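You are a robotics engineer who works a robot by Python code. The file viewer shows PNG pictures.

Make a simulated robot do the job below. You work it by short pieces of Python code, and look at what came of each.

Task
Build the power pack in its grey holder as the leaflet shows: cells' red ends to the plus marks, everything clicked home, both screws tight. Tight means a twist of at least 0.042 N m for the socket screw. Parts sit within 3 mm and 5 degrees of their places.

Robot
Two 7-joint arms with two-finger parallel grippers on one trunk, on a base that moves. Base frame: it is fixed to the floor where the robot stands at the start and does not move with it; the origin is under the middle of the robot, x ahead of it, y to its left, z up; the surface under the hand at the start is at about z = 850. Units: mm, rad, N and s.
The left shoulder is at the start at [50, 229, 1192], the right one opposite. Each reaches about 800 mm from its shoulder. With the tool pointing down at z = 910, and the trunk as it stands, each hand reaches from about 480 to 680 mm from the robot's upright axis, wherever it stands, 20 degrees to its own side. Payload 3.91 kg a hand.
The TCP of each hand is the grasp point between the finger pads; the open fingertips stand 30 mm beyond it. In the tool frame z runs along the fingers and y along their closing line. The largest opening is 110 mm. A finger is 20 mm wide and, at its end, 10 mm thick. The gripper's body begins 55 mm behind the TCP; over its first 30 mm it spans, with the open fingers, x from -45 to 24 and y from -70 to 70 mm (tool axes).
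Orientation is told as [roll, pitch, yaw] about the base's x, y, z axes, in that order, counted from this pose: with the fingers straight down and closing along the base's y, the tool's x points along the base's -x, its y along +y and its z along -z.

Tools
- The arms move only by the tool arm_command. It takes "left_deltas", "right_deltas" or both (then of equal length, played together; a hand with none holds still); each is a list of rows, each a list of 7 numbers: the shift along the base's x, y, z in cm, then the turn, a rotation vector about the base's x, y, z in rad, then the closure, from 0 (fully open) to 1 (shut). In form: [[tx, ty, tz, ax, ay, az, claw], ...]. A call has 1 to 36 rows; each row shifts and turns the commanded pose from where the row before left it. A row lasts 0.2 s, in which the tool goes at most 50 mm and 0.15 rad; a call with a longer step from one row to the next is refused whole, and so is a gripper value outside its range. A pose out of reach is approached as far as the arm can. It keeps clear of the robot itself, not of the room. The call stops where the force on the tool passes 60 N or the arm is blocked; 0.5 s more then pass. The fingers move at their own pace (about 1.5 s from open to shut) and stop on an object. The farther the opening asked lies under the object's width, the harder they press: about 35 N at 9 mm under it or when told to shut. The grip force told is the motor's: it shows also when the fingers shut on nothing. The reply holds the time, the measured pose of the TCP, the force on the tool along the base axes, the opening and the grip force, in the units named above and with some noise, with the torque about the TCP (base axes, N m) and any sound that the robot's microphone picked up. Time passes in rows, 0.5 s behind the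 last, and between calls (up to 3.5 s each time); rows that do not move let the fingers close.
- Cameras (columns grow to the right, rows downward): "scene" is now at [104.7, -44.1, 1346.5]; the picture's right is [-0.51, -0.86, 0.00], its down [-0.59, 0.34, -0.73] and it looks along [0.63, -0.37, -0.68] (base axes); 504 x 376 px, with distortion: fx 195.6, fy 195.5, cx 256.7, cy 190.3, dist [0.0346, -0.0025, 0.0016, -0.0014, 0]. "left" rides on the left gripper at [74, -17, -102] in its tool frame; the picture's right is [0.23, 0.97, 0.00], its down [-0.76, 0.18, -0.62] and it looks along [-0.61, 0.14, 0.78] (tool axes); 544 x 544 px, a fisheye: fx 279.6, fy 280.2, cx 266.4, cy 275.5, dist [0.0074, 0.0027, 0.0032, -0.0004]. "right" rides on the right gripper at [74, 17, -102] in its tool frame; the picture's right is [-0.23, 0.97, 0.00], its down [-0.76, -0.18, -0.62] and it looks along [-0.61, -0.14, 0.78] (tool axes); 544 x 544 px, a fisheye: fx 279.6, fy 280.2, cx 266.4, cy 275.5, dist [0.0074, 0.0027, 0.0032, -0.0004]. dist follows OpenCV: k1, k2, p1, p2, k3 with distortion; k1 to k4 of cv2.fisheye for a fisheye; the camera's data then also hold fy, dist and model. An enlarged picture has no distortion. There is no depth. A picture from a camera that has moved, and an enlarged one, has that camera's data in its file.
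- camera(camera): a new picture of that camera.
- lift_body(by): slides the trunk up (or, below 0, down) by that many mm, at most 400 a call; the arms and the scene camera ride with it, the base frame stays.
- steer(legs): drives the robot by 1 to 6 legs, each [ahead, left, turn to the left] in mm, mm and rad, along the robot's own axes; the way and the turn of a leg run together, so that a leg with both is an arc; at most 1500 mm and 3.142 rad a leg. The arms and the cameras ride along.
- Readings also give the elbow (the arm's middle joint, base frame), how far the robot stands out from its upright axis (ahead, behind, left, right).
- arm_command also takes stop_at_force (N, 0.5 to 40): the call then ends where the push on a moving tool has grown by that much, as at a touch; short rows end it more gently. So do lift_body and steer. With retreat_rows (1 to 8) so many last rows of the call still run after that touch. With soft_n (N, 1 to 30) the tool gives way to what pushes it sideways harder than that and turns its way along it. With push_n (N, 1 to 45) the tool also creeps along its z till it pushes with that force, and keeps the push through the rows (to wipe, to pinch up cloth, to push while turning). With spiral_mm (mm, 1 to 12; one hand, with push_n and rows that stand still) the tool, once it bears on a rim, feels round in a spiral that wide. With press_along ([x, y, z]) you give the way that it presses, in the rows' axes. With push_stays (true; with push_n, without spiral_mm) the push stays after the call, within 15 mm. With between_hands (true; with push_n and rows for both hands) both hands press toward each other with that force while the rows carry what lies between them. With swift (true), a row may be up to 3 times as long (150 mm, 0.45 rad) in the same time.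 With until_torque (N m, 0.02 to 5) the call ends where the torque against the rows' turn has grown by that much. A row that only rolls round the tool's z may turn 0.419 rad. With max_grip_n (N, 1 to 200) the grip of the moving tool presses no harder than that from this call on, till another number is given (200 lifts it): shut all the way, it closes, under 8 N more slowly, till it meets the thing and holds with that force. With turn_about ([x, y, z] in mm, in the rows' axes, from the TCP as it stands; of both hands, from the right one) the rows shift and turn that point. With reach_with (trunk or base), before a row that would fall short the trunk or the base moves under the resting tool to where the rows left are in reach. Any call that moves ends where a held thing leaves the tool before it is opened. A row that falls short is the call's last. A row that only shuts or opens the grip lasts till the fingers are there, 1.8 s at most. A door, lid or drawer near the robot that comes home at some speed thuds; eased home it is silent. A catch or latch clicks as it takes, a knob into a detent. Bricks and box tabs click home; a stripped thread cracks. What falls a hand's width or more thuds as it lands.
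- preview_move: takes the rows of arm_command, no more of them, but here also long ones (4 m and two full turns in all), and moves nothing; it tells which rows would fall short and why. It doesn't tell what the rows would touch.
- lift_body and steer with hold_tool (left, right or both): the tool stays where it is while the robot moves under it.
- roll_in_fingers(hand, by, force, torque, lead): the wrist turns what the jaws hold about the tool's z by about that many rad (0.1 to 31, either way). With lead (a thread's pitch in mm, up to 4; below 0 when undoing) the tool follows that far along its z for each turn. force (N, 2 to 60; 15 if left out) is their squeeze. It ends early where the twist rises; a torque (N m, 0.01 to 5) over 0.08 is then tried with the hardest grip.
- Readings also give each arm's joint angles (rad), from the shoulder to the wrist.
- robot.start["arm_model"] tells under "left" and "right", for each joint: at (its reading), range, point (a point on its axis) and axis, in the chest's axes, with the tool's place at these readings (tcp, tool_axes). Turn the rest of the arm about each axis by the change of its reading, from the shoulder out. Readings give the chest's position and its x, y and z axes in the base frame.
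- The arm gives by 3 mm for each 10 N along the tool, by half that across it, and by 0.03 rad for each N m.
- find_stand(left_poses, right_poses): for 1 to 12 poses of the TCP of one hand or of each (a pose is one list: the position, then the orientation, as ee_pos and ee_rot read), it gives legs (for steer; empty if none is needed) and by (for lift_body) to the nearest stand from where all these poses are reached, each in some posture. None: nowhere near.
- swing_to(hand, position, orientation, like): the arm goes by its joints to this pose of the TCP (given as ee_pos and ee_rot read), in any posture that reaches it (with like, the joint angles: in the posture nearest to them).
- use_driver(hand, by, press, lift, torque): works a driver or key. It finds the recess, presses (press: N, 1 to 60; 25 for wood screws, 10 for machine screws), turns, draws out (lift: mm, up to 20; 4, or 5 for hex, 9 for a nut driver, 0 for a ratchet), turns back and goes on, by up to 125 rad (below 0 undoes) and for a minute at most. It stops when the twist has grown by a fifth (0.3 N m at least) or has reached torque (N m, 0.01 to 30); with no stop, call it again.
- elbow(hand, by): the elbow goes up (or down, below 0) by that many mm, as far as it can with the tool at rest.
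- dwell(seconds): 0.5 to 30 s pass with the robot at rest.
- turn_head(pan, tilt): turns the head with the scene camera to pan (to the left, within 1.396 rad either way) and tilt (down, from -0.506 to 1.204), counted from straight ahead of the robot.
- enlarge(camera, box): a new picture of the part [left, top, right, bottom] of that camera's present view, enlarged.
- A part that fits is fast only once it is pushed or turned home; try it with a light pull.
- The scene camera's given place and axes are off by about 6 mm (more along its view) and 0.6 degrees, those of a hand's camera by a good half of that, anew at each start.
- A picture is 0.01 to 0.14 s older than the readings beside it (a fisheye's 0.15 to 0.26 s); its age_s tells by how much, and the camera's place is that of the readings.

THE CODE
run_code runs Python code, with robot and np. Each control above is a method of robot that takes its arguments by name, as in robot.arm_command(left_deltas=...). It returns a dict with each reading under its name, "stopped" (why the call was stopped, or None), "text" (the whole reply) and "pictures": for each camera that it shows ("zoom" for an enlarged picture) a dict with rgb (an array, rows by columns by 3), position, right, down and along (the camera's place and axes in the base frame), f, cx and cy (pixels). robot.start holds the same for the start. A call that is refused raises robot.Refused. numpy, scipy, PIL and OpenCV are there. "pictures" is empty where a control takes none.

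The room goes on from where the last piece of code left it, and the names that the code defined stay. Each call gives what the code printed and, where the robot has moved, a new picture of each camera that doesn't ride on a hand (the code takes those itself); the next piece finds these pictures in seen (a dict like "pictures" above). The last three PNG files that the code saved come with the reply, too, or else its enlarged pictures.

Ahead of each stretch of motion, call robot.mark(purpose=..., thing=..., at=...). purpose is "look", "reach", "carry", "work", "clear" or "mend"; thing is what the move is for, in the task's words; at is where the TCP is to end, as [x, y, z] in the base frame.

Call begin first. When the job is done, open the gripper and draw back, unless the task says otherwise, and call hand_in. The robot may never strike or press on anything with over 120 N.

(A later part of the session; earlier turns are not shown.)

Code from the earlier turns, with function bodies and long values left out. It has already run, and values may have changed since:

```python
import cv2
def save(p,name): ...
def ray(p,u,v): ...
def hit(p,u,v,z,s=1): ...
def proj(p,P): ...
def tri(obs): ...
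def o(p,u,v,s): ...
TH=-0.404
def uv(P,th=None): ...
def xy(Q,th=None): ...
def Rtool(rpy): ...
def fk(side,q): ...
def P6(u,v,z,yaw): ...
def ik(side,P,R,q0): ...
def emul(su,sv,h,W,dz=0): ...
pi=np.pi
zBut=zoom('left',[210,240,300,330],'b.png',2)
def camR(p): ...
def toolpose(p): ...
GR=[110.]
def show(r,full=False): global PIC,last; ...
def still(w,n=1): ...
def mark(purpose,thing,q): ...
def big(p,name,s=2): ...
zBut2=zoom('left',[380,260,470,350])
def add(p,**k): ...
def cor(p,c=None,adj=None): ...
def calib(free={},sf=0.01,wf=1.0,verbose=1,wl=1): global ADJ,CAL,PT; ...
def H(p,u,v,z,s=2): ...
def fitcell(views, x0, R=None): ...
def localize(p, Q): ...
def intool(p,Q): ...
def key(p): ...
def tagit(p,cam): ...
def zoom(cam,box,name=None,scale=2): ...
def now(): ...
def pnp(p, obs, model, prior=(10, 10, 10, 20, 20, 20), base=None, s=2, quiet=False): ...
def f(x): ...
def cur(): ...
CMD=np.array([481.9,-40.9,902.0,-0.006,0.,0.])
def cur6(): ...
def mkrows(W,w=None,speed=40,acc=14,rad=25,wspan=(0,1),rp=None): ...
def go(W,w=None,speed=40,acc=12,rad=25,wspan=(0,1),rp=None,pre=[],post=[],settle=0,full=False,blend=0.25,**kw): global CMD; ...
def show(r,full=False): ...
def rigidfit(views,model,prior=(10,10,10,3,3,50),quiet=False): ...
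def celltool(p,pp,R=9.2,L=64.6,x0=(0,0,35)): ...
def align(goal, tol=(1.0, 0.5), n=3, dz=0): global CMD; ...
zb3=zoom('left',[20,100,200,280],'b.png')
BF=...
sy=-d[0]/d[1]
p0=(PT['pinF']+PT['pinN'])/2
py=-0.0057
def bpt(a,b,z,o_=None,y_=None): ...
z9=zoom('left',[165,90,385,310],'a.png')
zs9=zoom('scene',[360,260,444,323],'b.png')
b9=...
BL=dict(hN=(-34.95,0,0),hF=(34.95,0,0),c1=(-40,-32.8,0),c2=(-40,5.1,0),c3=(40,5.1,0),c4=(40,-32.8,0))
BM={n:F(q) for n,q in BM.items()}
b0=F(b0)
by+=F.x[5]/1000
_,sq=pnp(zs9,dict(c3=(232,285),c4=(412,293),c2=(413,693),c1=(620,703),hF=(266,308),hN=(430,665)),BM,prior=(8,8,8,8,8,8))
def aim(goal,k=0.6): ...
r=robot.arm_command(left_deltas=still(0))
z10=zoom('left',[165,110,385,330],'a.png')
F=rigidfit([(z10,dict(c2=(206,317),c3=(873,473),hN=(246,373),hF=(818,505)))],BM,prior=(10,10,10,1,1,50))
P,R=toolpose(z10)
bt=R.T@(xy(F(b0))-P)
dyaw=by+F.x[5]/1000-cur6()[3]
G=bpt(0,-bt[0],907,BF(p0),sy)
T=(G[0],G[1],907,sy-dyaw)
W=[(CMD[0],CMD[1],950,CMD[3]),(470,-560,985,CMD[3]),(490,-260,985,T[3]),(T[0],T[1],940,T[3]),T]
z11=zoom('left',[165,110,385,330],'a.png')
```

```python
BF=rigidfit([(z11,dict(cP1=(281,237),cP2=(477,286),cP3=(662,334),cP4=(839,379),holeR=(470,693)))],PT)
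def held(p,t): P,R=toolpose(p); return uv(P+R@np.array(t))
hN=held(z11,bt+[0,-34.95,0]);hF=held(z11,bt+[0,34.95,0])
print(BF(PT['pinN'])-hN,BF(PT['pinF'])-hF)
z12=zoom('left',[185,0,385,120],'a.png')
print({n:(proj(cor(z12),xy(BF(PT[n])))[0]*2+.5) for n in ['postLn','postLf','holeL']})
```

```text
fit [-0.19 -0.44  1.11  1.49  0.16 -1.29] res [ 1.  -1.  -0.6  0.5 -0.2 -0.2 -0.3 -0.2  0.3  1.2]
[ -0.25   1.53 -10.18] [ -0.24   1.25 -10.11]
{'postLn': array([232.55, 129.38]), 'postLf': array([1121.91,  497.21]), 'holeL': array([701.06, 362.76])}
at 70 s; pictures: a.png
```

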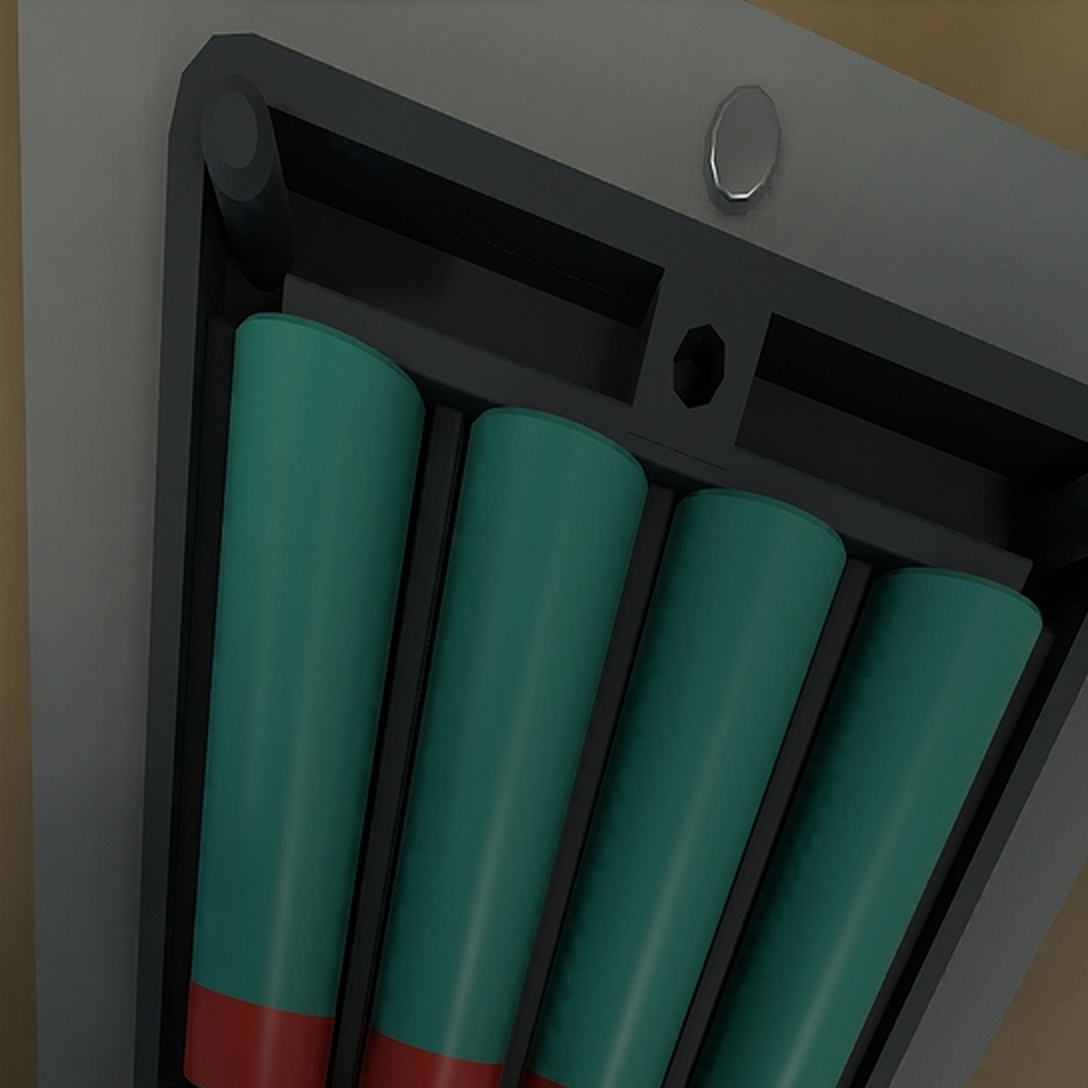

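```python
a=cur6();goalB=a[:4]+[-0.25,1.4,0,-0.003];print(goalB)
T=CMD[:4]+[-0.25,1.4,-4,-0.003]
mark('carry','board',T);go([T],speed=4,acc=3,settle=1,blend=0)
a=cur6();d=goalB-a[:4];print(d)
T=CMD[:4]+[d[0]*.6,d[1]*.6,0,0];T[2]=892
mark('work','board',T);go([T],speed=2,acc=2,stop_at_force=5)
print(goalB-cur6()[:4])
z11=zoom('left',[165,110,385,330],'a.png');zs=zoom('scene',[160,235,230,287],'b.png')
```

```text
[ 492.9  -111.15  906.63   -1.58]
t 70.7 uvz [ 493.73 -111.3   902.07] read [ 493.52 -111.14  903.  ] rp [0.0015, -0.0006] yaw -1.575 F [-1.1, -0.8, -0.5] T [0.0, 0.01, -0.02] w 57.0 34.7 stop: None
    err [-0.03 -0.02 -0.84] [ 3.31 -0.26 -0.51]
[-0.83  0.14  4.56 -0.  ]
t 72.5 uvz [ 493.97 -113.35  895.7 ] read [ 493.59 -112.31  896.6 ] rp [0.0032, -0.0006] yaw -1.5743 F [-1.1, -0.7, -0.4] T [0.03, 0.01, 0.01] w 57.0 34.5 stop: stopped in row 6 (left hand): the force on the tool changed by as much as was asked
[-1.06  2.19 10.93 -0.  ]
at 73 s; pictures: scene, a.png, b.png
```

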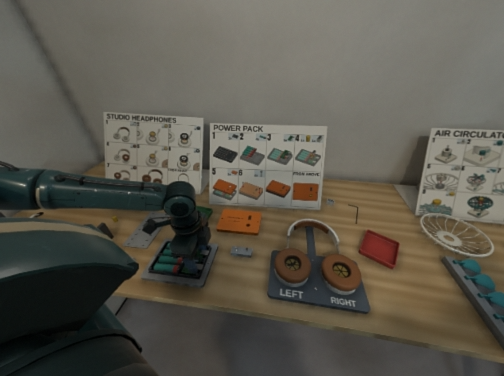

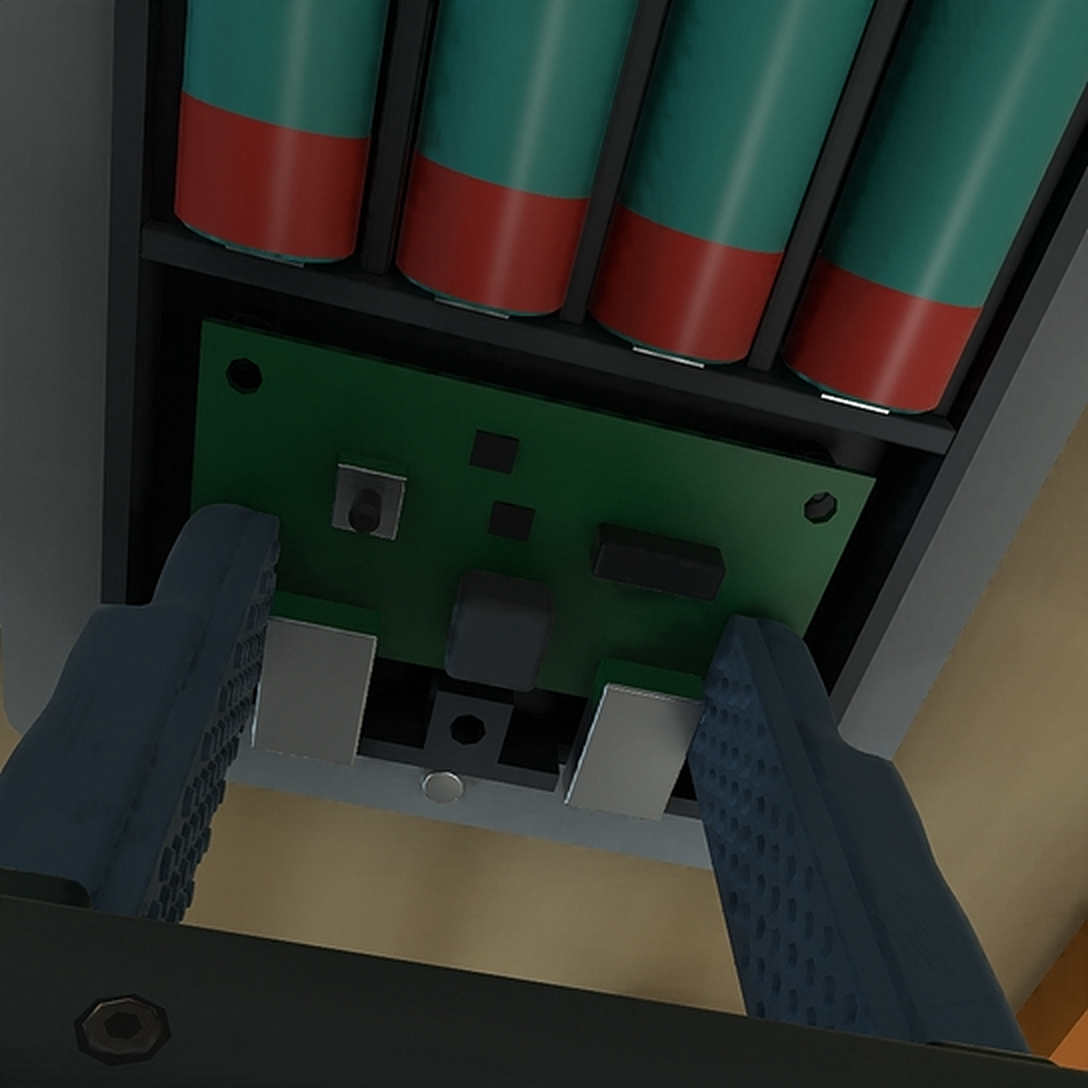

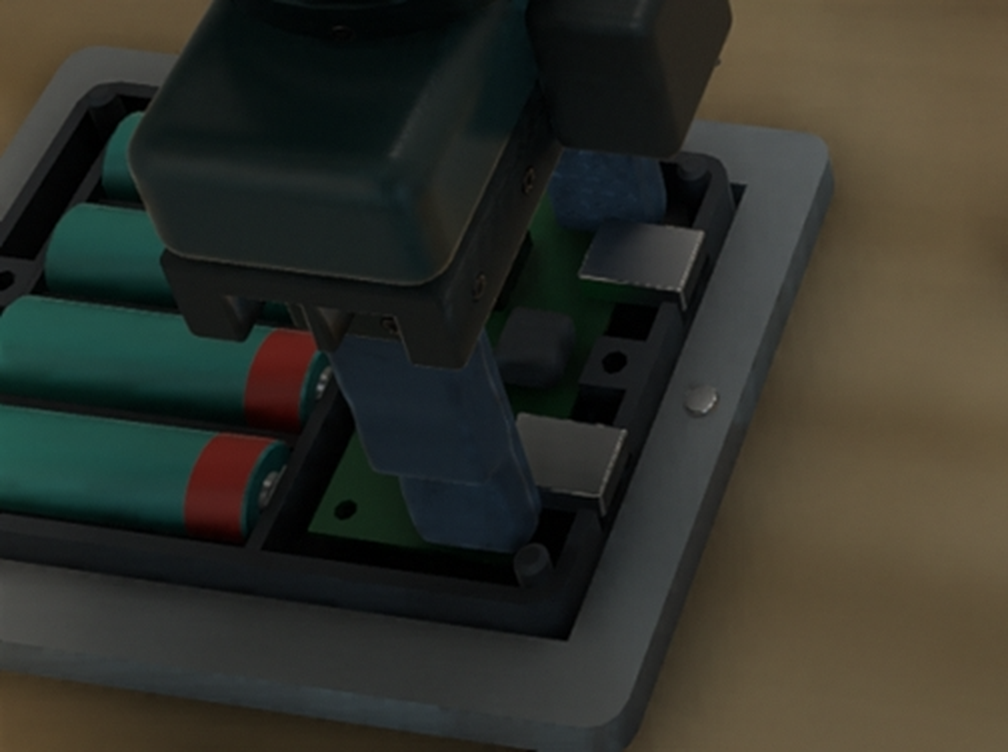

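```python
BF=rigidfit([(z11,dict(cP1=(264,258),cP2=(472,309),cP3=(668,357),cP4=(855,404),holeR=(467,729)))],PT)
def boardpose(p,ob):
    a=cur6();M={n:held(p,bt+[q[1],q[0],-q[2]]) for n,q in BL.items()}
    F=rigidfit([(p,ob)],M,prior=(3,3,3,60,20,20)); return {n:F(q) for n,q in M.items()}
BL.update(a1=(-28.8,-46.3,7),a2=(-28.8,-26.2,7),a3=(-15.1,-26.2,7),a4=(-15.1,-46.3,7),b1=(15.1,-46.3,7),b2=(15.1,-26.2,7),b3=(28.8,-26.2,7),b4=(28.8,-46.3,7),stem=(-19,-10.1,7.6))
B=boardpose(z11,dict(c2=(202,321),c3=(876,478),hN=(244,376),hF=(820,508),a1=(252,747),a3=(377,636),a4=(352,765),b1=(566,803),b2=(608,684),b4=(661,819)))
dN=BF(PT['pinN'])-B['hN'];dF=BF(PT['pinF'])-B['hF'];print(dN,dF)
d=(dN+dF)/2;a=cur6();goalB=a[:4]+[d[0],d[1],0,0]
T=CMD[:4]+[d[0]*.7,d[1]*.7,0.3,0]
mark('mend','board',T);go([T],speed=2,acc=2,settle=2,blend=0);print(goalB-cur6()[:4])
z11=zoom('left',[165,110,385,330],'a.png')
```

```text
fit [ 0.28 -1.36 -0.46  1.91  0.33  1.43] res [ 1.  -1.1 -0.7 -0.1 -0.3  0.6 -0.3 -0.4  0.5  1.8]
fit [ 0.01 -0.04  0.61 33.95 11.   -0.75] res [ 0.2 -0.9  0.3 -0.9  0.5  0.8 -0.  -0.6  0.  -0.4 -0.5  3.6  0.9 -0.3
  0.3 -0.1 -0.7  0.9 -1.8  0.5]
[-0.62  1.14 -2.59] [-0.61  1.18 -1.76]
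t 73.2 uvz [ 492.77 -111.36  896.39] read [ 492.83 -111.55  897.7 ] rp [0.0027, -0.0019] yaw -1.5745 F [-0.9, 1.0, 0.1] T [0.0, 0.0, -0.01] w 57.0 34.5 stop: None
    ['left_mean force: [-0.34, 0.0, -0.1]']
    err [-0.06 -0.98  0.39] [ 3.77  0.95 -1.84]
[ 0.58 -0.83 -0.69  0.  ]
at 73 s; pictures: scene, a.png
```

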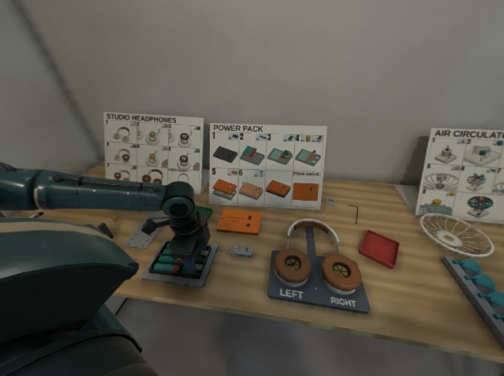

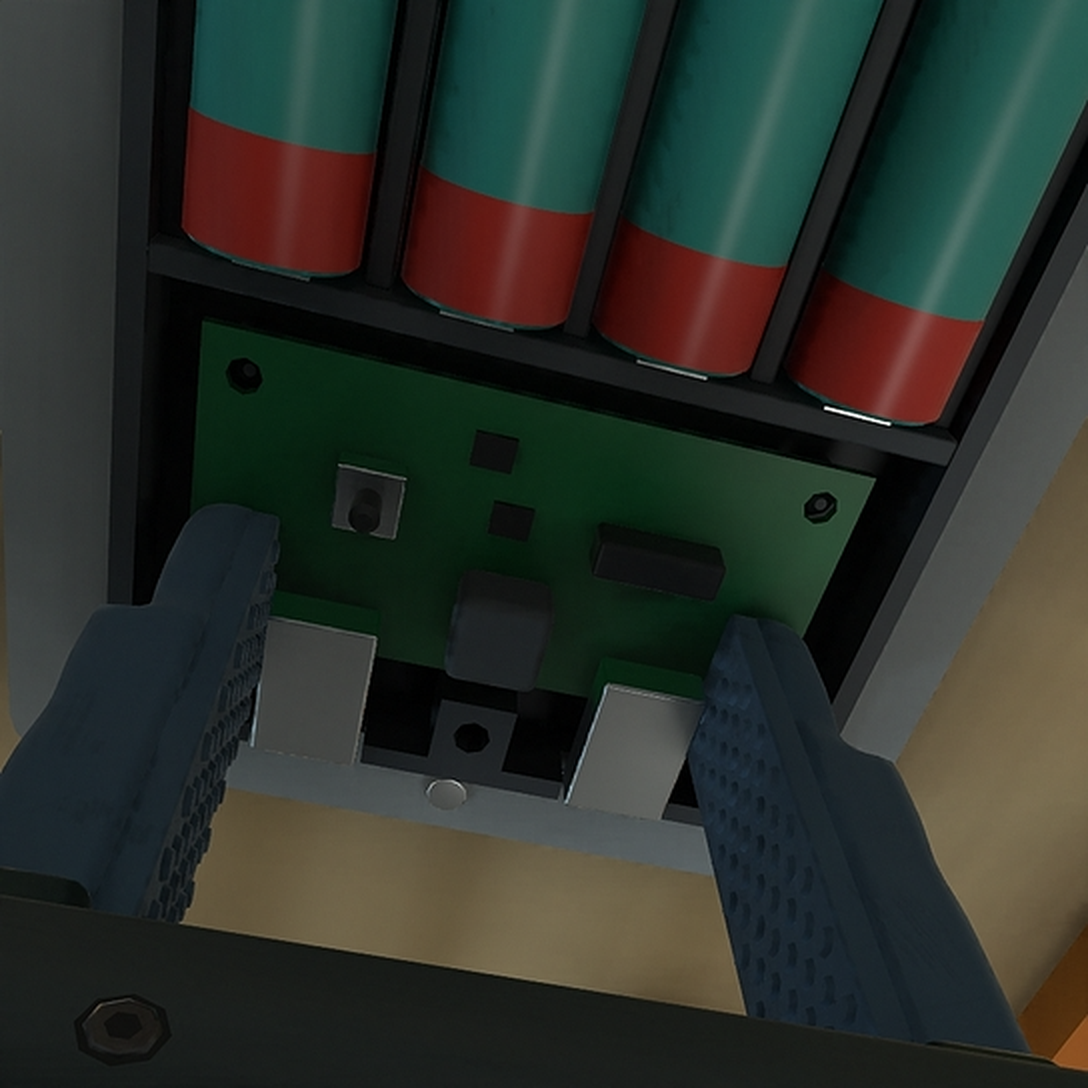

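```python
th=-0.042;rp=CMD[4:]+th*np.array([np.cos(TH),np.sin(TH)])
T=CMD[:4]+[0.2,1.2,-2.0,0]
mark('work','board',T);go([T],speed=1,acc=1,rp=rp,stop_at_force=6)
T=CMD[:4].copy();T[2]=884
mark('work','board',[T[0],T[1],891]);go([T],speed=2,acc=2,stop_at_force=16)
z11=zoom('left',[165,110,385,330],'a.png');zs=zoom('scene',[160,235,230,287],'b.png')
```

```text
t 74.3 uvz [ 493.51 -111.84  894.58] read [ 494.28 -110.38  896.4 ] rp [-0.0371, 0.0103] yaw -1.5812 F [-0.9, -3.6, 1.4] T [-0.13, -0.01, -0.14] w 57.0 35.4 stop: None
t 76.0 uvz [ 493.45 -111.31  892.99] read [ 493.82 -111.34  893.4 ] rp [-0.0176, 0.0044] yaw -1.5789 F [-2.1, -2.1, 3.3] T [-0.23, -0.15, -0.02] w 57.0 35.2 stop: stopped in row 5 (left hand): the force on the tool changed by as much as was asked
    ['heard: snap']
at 76 s; pictures: scene, a.png, b.png
```

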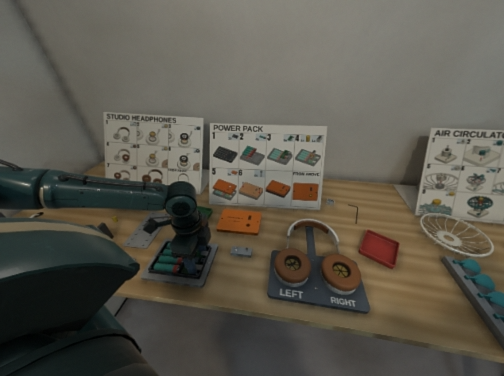

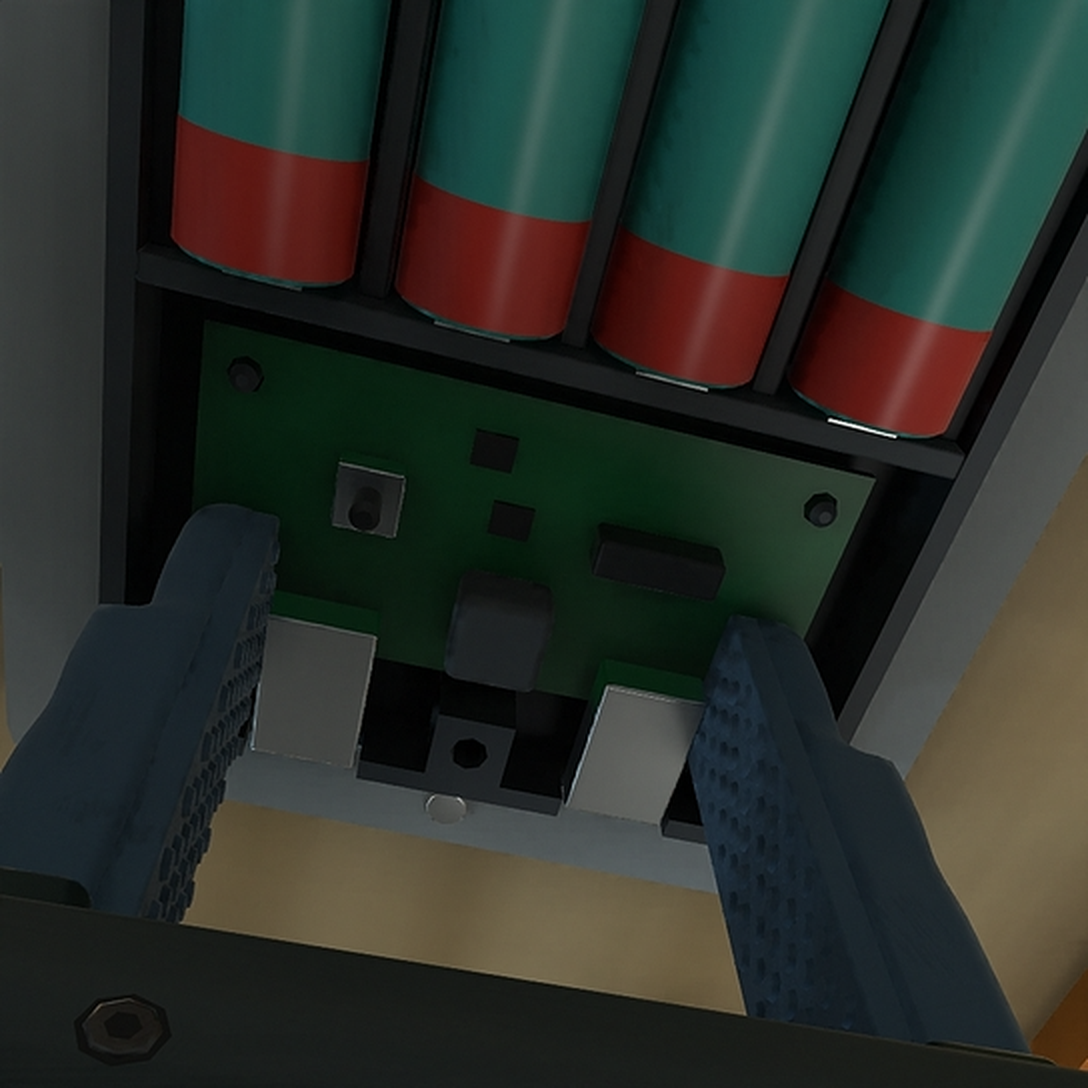

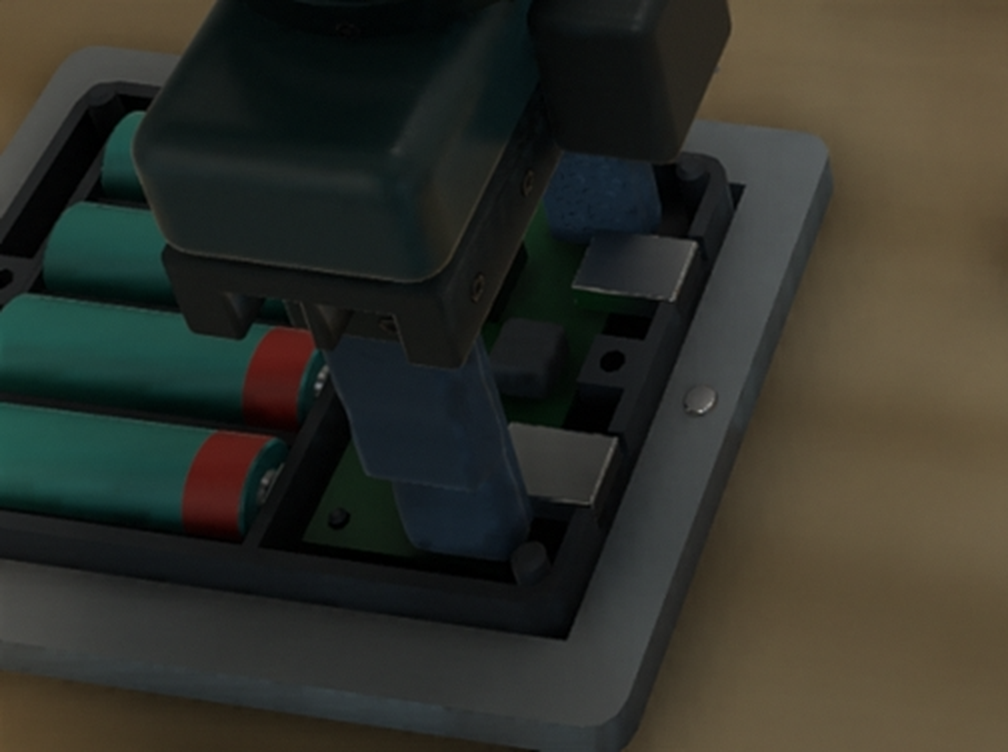

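```python
a=cur6();T=CMD[:4]+[0,-.4,3.0,0]
mark('work','board',T);go([T],speed=1.5,acc=1.5,rp=CMD[4:]*.55,settle=3,blend=0)
z11b=zoom('left',[165,110,385,330],'a.png')
```

```text
t 77.2 uvz [ 493.9  -110.26  893.95] read [ 493.36 -110.78  893.7 ] rp [-0.0231, 0.0052] yaw -1.5787 F [-0.2, -4.0, -2.0] T [-0.18, 0.03, 0.0] w 57.0 34.5 stop: None
    ['left_mean force: [-1.02, -3.22, -2.09]']
    err [ 0.86 -0.68 -2.04] [-0.46 -2.85 -3.86]
at 77 s; pictures: scene, a.png
```

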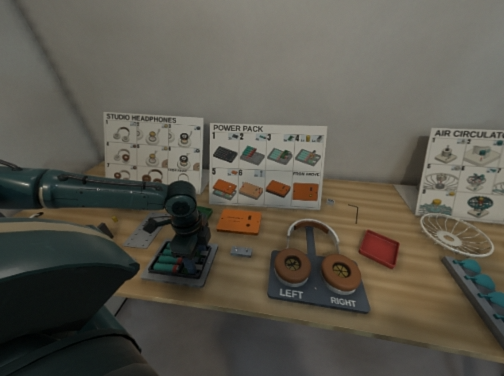

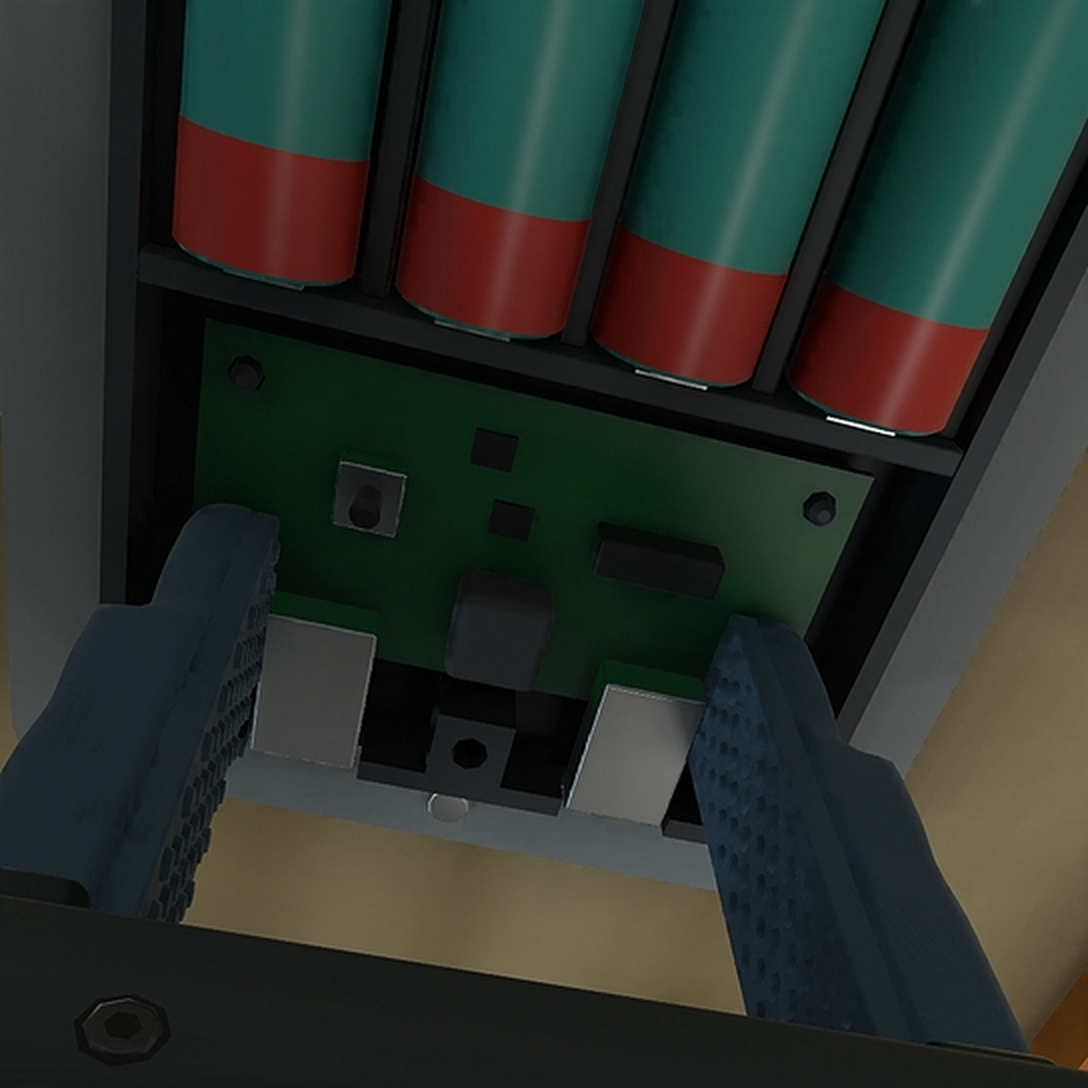

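```python
for a_,b_ in [((579,385),(736,558)),((522,350),(670,547))]:
    X,e=tri([o(cor(zBut),*a_,2),o(cor(zBut2),*b_,2)]);print(uv(X),e)
assert X[2]<930
mark('clear','board',[CMD[0],CMD[1],940])
go([CMD[:4]+[0.3,-.6,-2.0,0]],post=still(62),blend=0)
Bt=PT['but'];T=(Bt[0],Bt[1],908,-pi/2)
W=[(CMD[0],CMD[1],950,CMD[3]),(560,50,975,-pi/2),(T[0],T[1]-20,975,T[3]),(T[0],T[1],945,T[3]),T]
print(robot.preview_move(left_deltas=mkrows(W,rad=35)[0])['text'])
mark('reach','yellow button',T);go(W,w=24,wspan=(.3,1),rad=35,settle=2,rp=(0,0),full=True)
z13=zoom('left',[185,130,345,290],'a.png');zs=zoom('scene',[140,225,224,288],'b.png')
```

```text
[549.37 198.05 915.05] [0.27, 0.27]
[549.78 189.78 914.29] [0.05, 0.05]
t 77.9 uvz [ 493.72 -110.8   894.44] read [ 493.25 -111.26  893.1 ] rp [-0.0239, 0.012] yaw -1.5785 F [-0.2, 0.7, 0.9] T [0.0, -0.04, 0.01] w 61.8 0.1 stop: None
    err [ 0.38 -0.62  0.45] [-0.24 -3.63  2.93]
every row is in reach
t 81.2 uvz [613.68 231.87 907.14] read [612.9  231.35 907.  ] rp [-0.0001, -0.0019] yaw -1.5711 F [-0.1, -0.3, -0.4] T [0.01, 0.01, 0.02] w 24.2 0.0 stop: None
    ['left_mean force: [0.51, 0.26, 0.03]', "left joints allow a turn about the tool's z of: [1.222, -4.712]"]
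    q [1.232, 1.665, -1.67, 1.026, 1.838, -1.218, -1.803] elbow [ 340.31  148.53 1195.7 ] chest [-63.0, -319.3, 1195.5]
    err [-0.68 -0.51 -0.86] [-0.33 -0.12 -1.88]
at 81 s; pictures: scene, a.png, b.png
```

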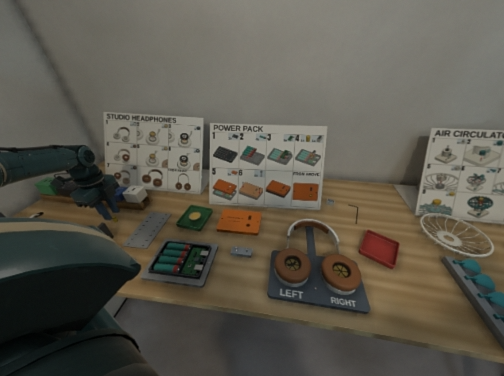

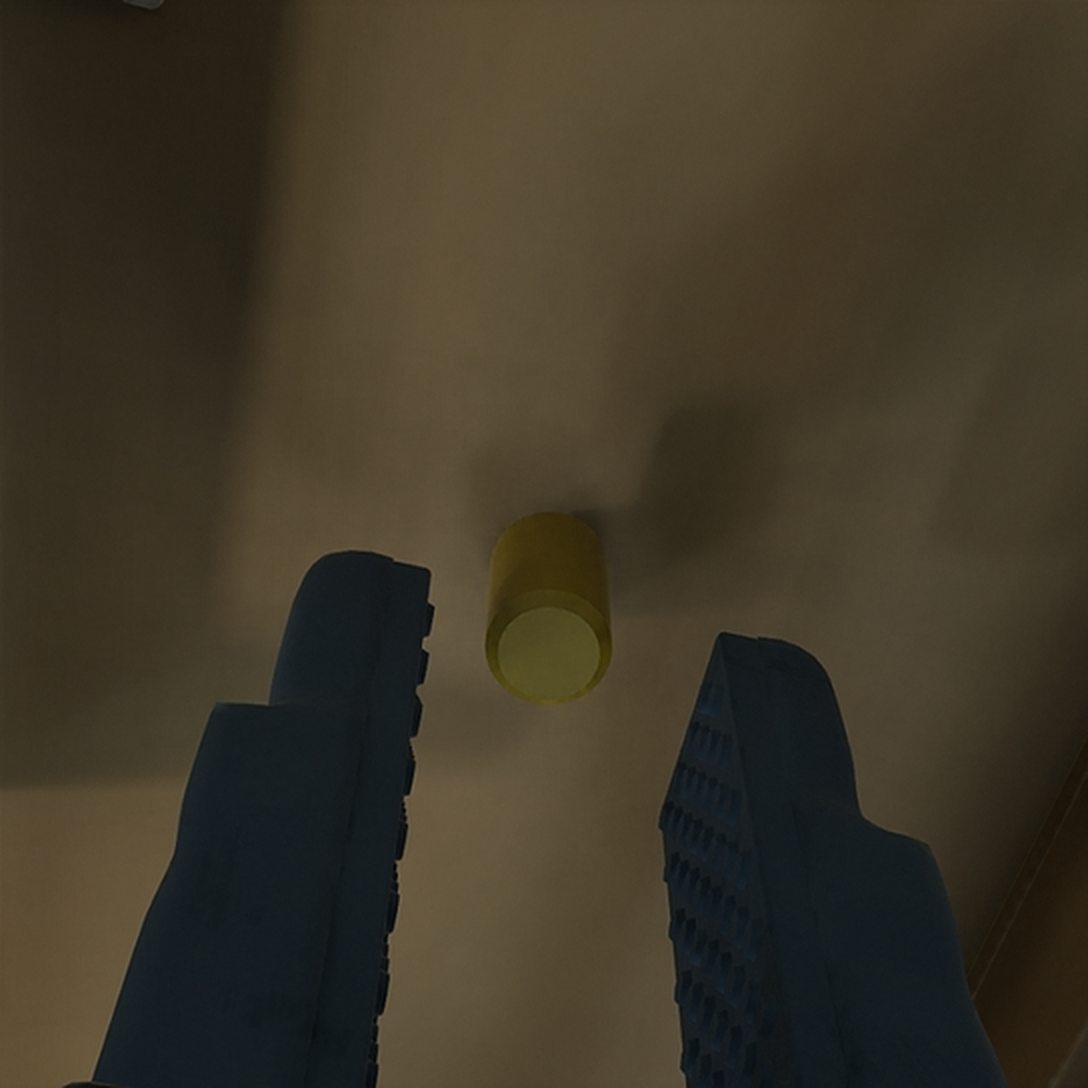

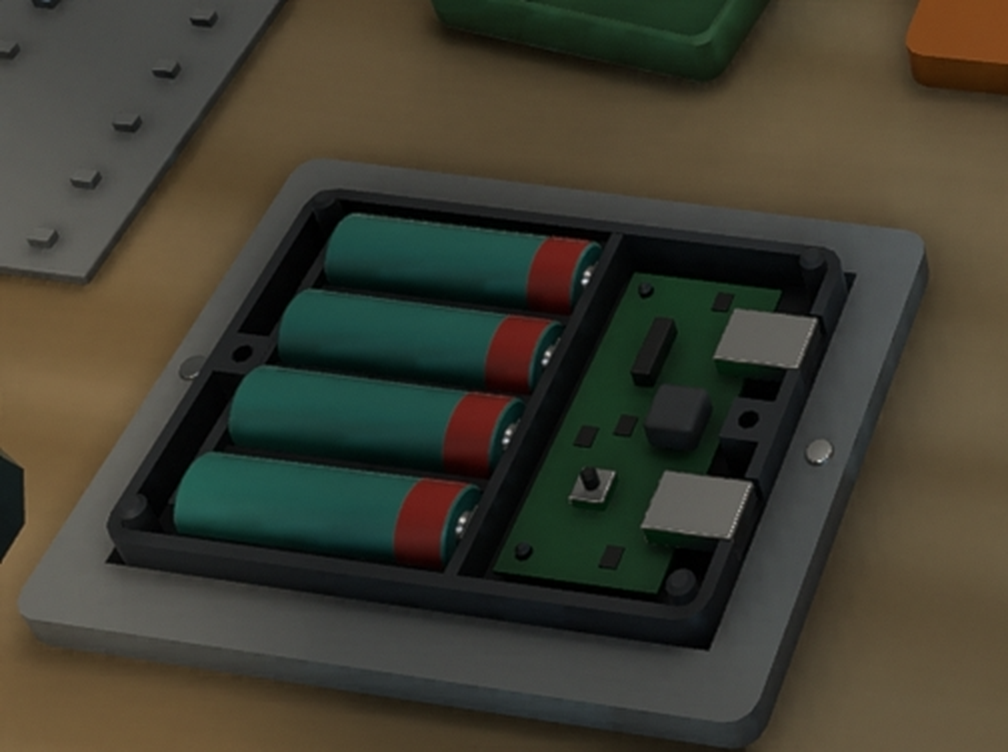

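```python
X,e=tri([o(cor(z13),548,654,2),o(cor(zb3,adj={}),415,632,2)]);Bt=uv(X);print(Bt,e,H(z13,548,654,867.5))
print(np.linalg.norm(H(z13,485,645,Bt[2]-1)-H(z13,612,650,Bt[2]-1)))
for zz in (849,850,851): print(zz,H(z13,552,512,zz)-Bt)
T=aim([Bt[0],Bt[1],Bt[2]+21,-pi/2])
mark('reach','yellow button',T);go([T],speed=8,acc=6,post=still(0))
z14=zoom('left',[185,130,345,290],'a.png')
```

```text
[613.95 232.12 868.72] [0.69, 0.69] [613.46 231.21 867.5 ]
11.946652256388905
849 [ -1.51   5.28 -19.72]
850 [ -1.61   5.68 -18.72]
851 [ -1.7    6.09 -17.72]
t 82.9 uvz [613.33 232.01 889.34] read [613.4  232.22 889.2 ] rp [-0.0021, -0.001] yaw -1.5714 F [0.0, -0.5, 0.0] T [0.02, 0.01, 0.0] w 10.3 35.2 stop: None
    err [-0.93 -0.34 -0.38] [-0.76 -2.05 -0.51]
at 83 s; pictures: scene, a.png
```

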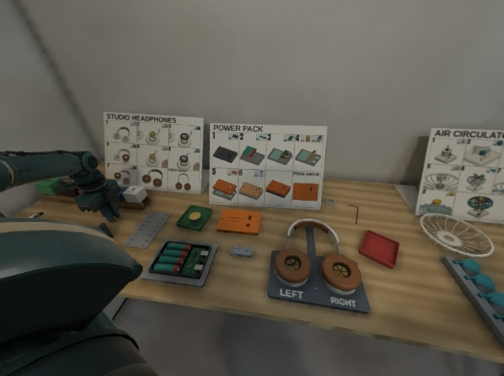

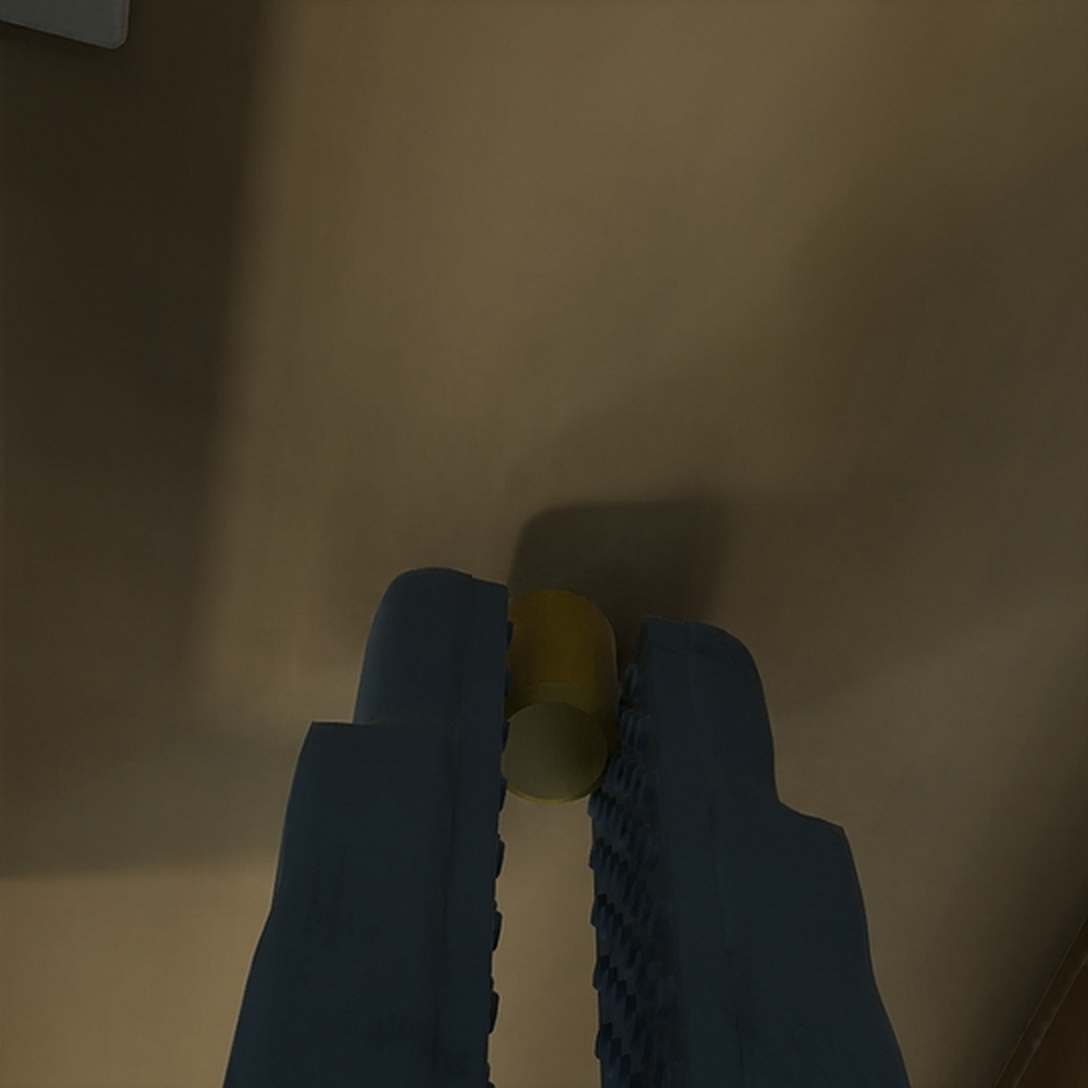

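```python
def tool_hit(p,u,v,zt):
    q=cor(p,adj={});P,R=toolpose(p);oc=R.T@(q['position']-P);d=R.T@ray(*o(q,u,v,2));return oc+d*(zt-oc[2])/d[2]
print(tool_hit(z14,553,751,21),tool_hit(z14,562,588,39.3))
for n in ['stem','sw2','sw3','hd1','hd2','hd3','hd4','c2','c3','a2','a3','b2','b3']: PT[n]=np.r_[p0[:2],860.7]+xy(BL[n],py)
S=BF(PT['stem']);print(S)
T=(S[0],S[1],924,-pi/2)
W=[(CMD[0],CMD[1],975,CMD[3]),(560,80,975,-pi/2),(T[0],T[1]+10,950,T[3]),T]
mark('carry','yellow button',T);go(W,rad=30,settle=2,full=True)
z15=zoom('left',[185,110,385,310],'a.png');zs=zoom('scene',[165,235,225,280],'b.png')
```

```text
[-0.12  0.14 21.  ] [ 6.36 -0.48 39.3 ]
[474.54 -96.68 867.83]
t 86.3 uvz [475.28 -97.4  922.95] read [474.61 -98.46 923.8 ] rp [-0.001, -0.0009] yaw -1.5718 F [-0.5, 0.3, 1.0] T [0.02, 0.0, -0.02] w 10.3 35.1 stop: None
    ['left_mean force: [-0.32, -0.03, -0.44]', "left joints allow a turn about the tool's z of: [2.443, -3.316]"]
    q [1.293, 1.705, -1.644, 2.337, 1.353, -1.297, -0.452] elbow [ 330.7   152.69 1198.2 ] chest [-63.0, -319.2, 1195.8]
    err [ 0.73 -0.72 -1.05] [-0.99 -0.5  -0.26]
at 86 s; pictures: scene, a.png, b.png
```

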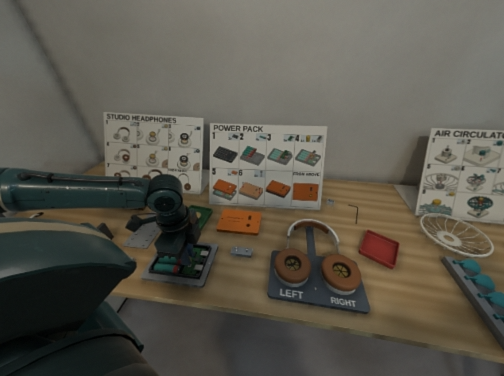

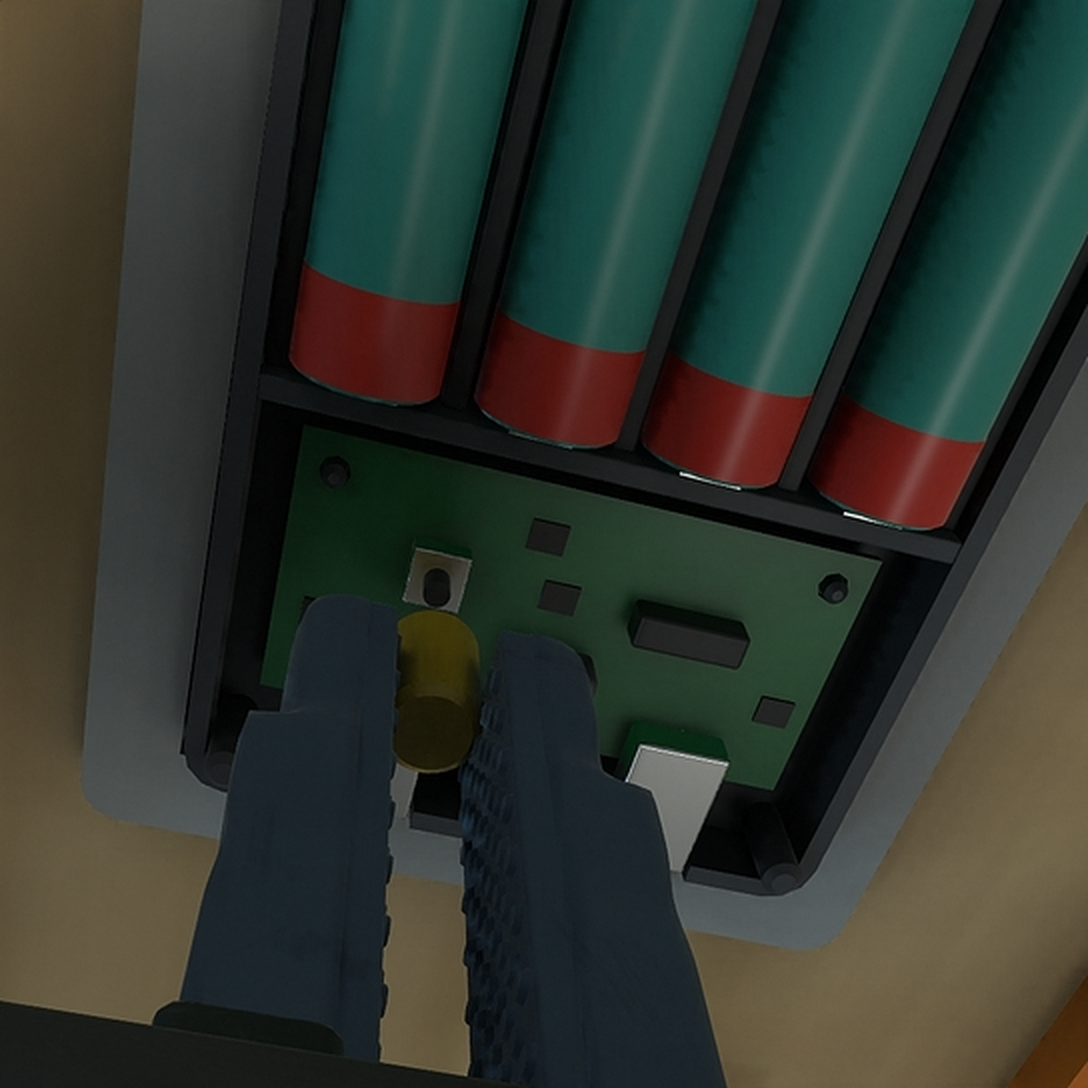

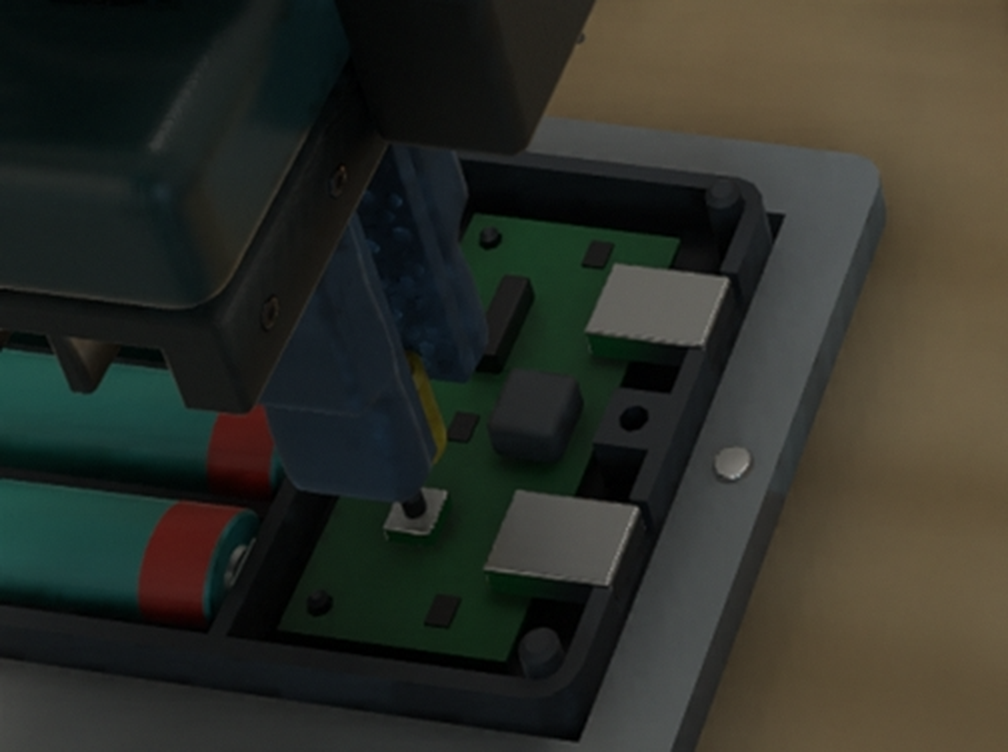

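```python
BF=rigidfit([(z15,dict(cP2=(541,440),cP3=(710,481),cP4=(873,521),postRf=(780,879),c3=(881,562),sw2=(417,546),sw3=(471,558),b2=(640,745),b3=(727,762),pinF=(835,592)))],PT)
S=BF(PT['stem']);print(S,H(z15,436,593,S[2]),H(z15,437.5,579.5,S[2]-3.5))
bb=np.array([0.2,0.05,39.3]);print(held(z15,bb))
S=H(z15,437.5,579.5,S[2]-3.5)+[0,0,3.5]
d=S-held(z15,bb);T=CMD[:4]+[d[0],d[1],d[2]+2.5,0]
T[:2]=T[:2]+0.3*(cur6()-CMD)[:2]
mark('carry','yellow button',T);go([T],speed=5,acc=4,settle=1,blend=0)
print(S-held(PIC,bb))
```

```text
fit [ 1.43 -0.6  -0.97 -0.35 -1.06  0.62] res [ 0.3 -0.   0.4  0.3  0.1 -0.3 -0.7  2.8 -1.4 -3.1 -3.4  0.   0.9  1.8
 -0.6 -3.4  1.1 -1.9  0.7  2.6]
[475.68 -95.92 867.29] [475.66 -96.21 867.29] [475.78 -95.8  863.79]
[475.29 -97.23 883.65]
t 87.4 uvz [476.06 -97.06 910.93] read [474.46 -95.8  911.7 ] rp [-0.0024, -0.0024] yaw -1.5713 F [0.3, 0.8, 0.7] T [-0.01, 0.01, 0.04] w 10.3 34.9 stop: None
    err [ 0.67 -1.46  1.05] [-0.25 -1.71 -1.7 ]
[-0.23  1.15 -4.34]
at 87 s; pictures: scene
```

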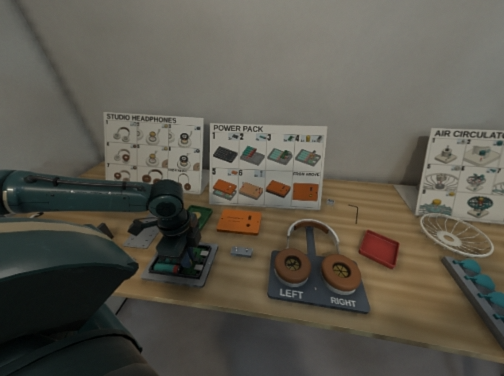

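```python
def patch(p,Q,half,res=0.1):
    g=np.arange(-half,half+1e-6,res);U,V=np.meshgrid(g,g);W_=np.stack([Q[0]+U.ravel(),Q[1]+V.ravel(),np.full(U.size,Q[2])])
    px=proj(cor(p,adj={}),xy(W_).T).astype(np.float32)
    im=np.sqrt(p['rgb'].astype(np.float32))
    ok=(px.min()>=0)&(px.max()<=543)
    return cv2.remap(im,px[:,0].reshape(U.shape),px[:,1].reshape(U.shape),cv2.INTER_CUBIC),ok
def track(ref,Qs,new,half=3.0,search=3.5,thr=0.85):
    out=[]
    for n,Q in Qs.items():
        t,ok=patch(ref,Q,half);s,ok2=patch(new,Q,half+search)
        if not(ok and ok2): continue
        m=cv2.matchTemplate(s,t,cv2.TM_CCOEFF_NORMED);_,mx,_,l=cv2.minMaxLoc(m)
        if mx>thr: out.append((n,tuple(proj(cor(new,adj={}),xy(Q+np.array([l[0]*.1-search,l[1]*.1-search,0])))[0]*2+.5)))
    return dict(out)
def refpts(ref,spec): return {i:uv(hit(cor(ref,adj={}),u,v,z_,2)) for i,(u,v,z_) in enumerate(spec)}
zb_=BF(PT['c3'])[2]
R15=refpts(z15,[(335,472,zb_+.5),(833,589,zb_+.5),(881,562,zb_),(549,537,zb_+.6),(560,597,zb_+.6),(774,711,zb_+.6),(727,762,zb_+7),(640,745,zb_+7),(740,487,zb_+7.3),(845,515,zb_+7.3),(682,476,zb_+7.3),(262,399,zb_+7.6),(958,546,zb_+7.6)])
def relocate(ref,RP,box,name='a.png'):
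    z=zoom('left',box,name);ob=track(ref,RP,z);F=rigidfit([(z,ob)],RP,prior=(10,10,.7,1,1,10));return z,F
z16,F=relocate(z15,R15,[185,110,385,310]);print(F(S)-held(z16,bb))
```

```text
fit [-0.91 -0.87 -0.15 -0.06  0.1   1.58] res [ 0.7  0.1  0.2 -0.1  0.1 -0.2  0.6 -0.3  0.5 -0.2 -0.4  0.3 -0.7 -0.
  0.1 -0.1  0.1  0.3 -1.  -0.1 -0.4  0.5]
[-1.13  0.23 -4.49]
at 87 s; pictures: a.png
```

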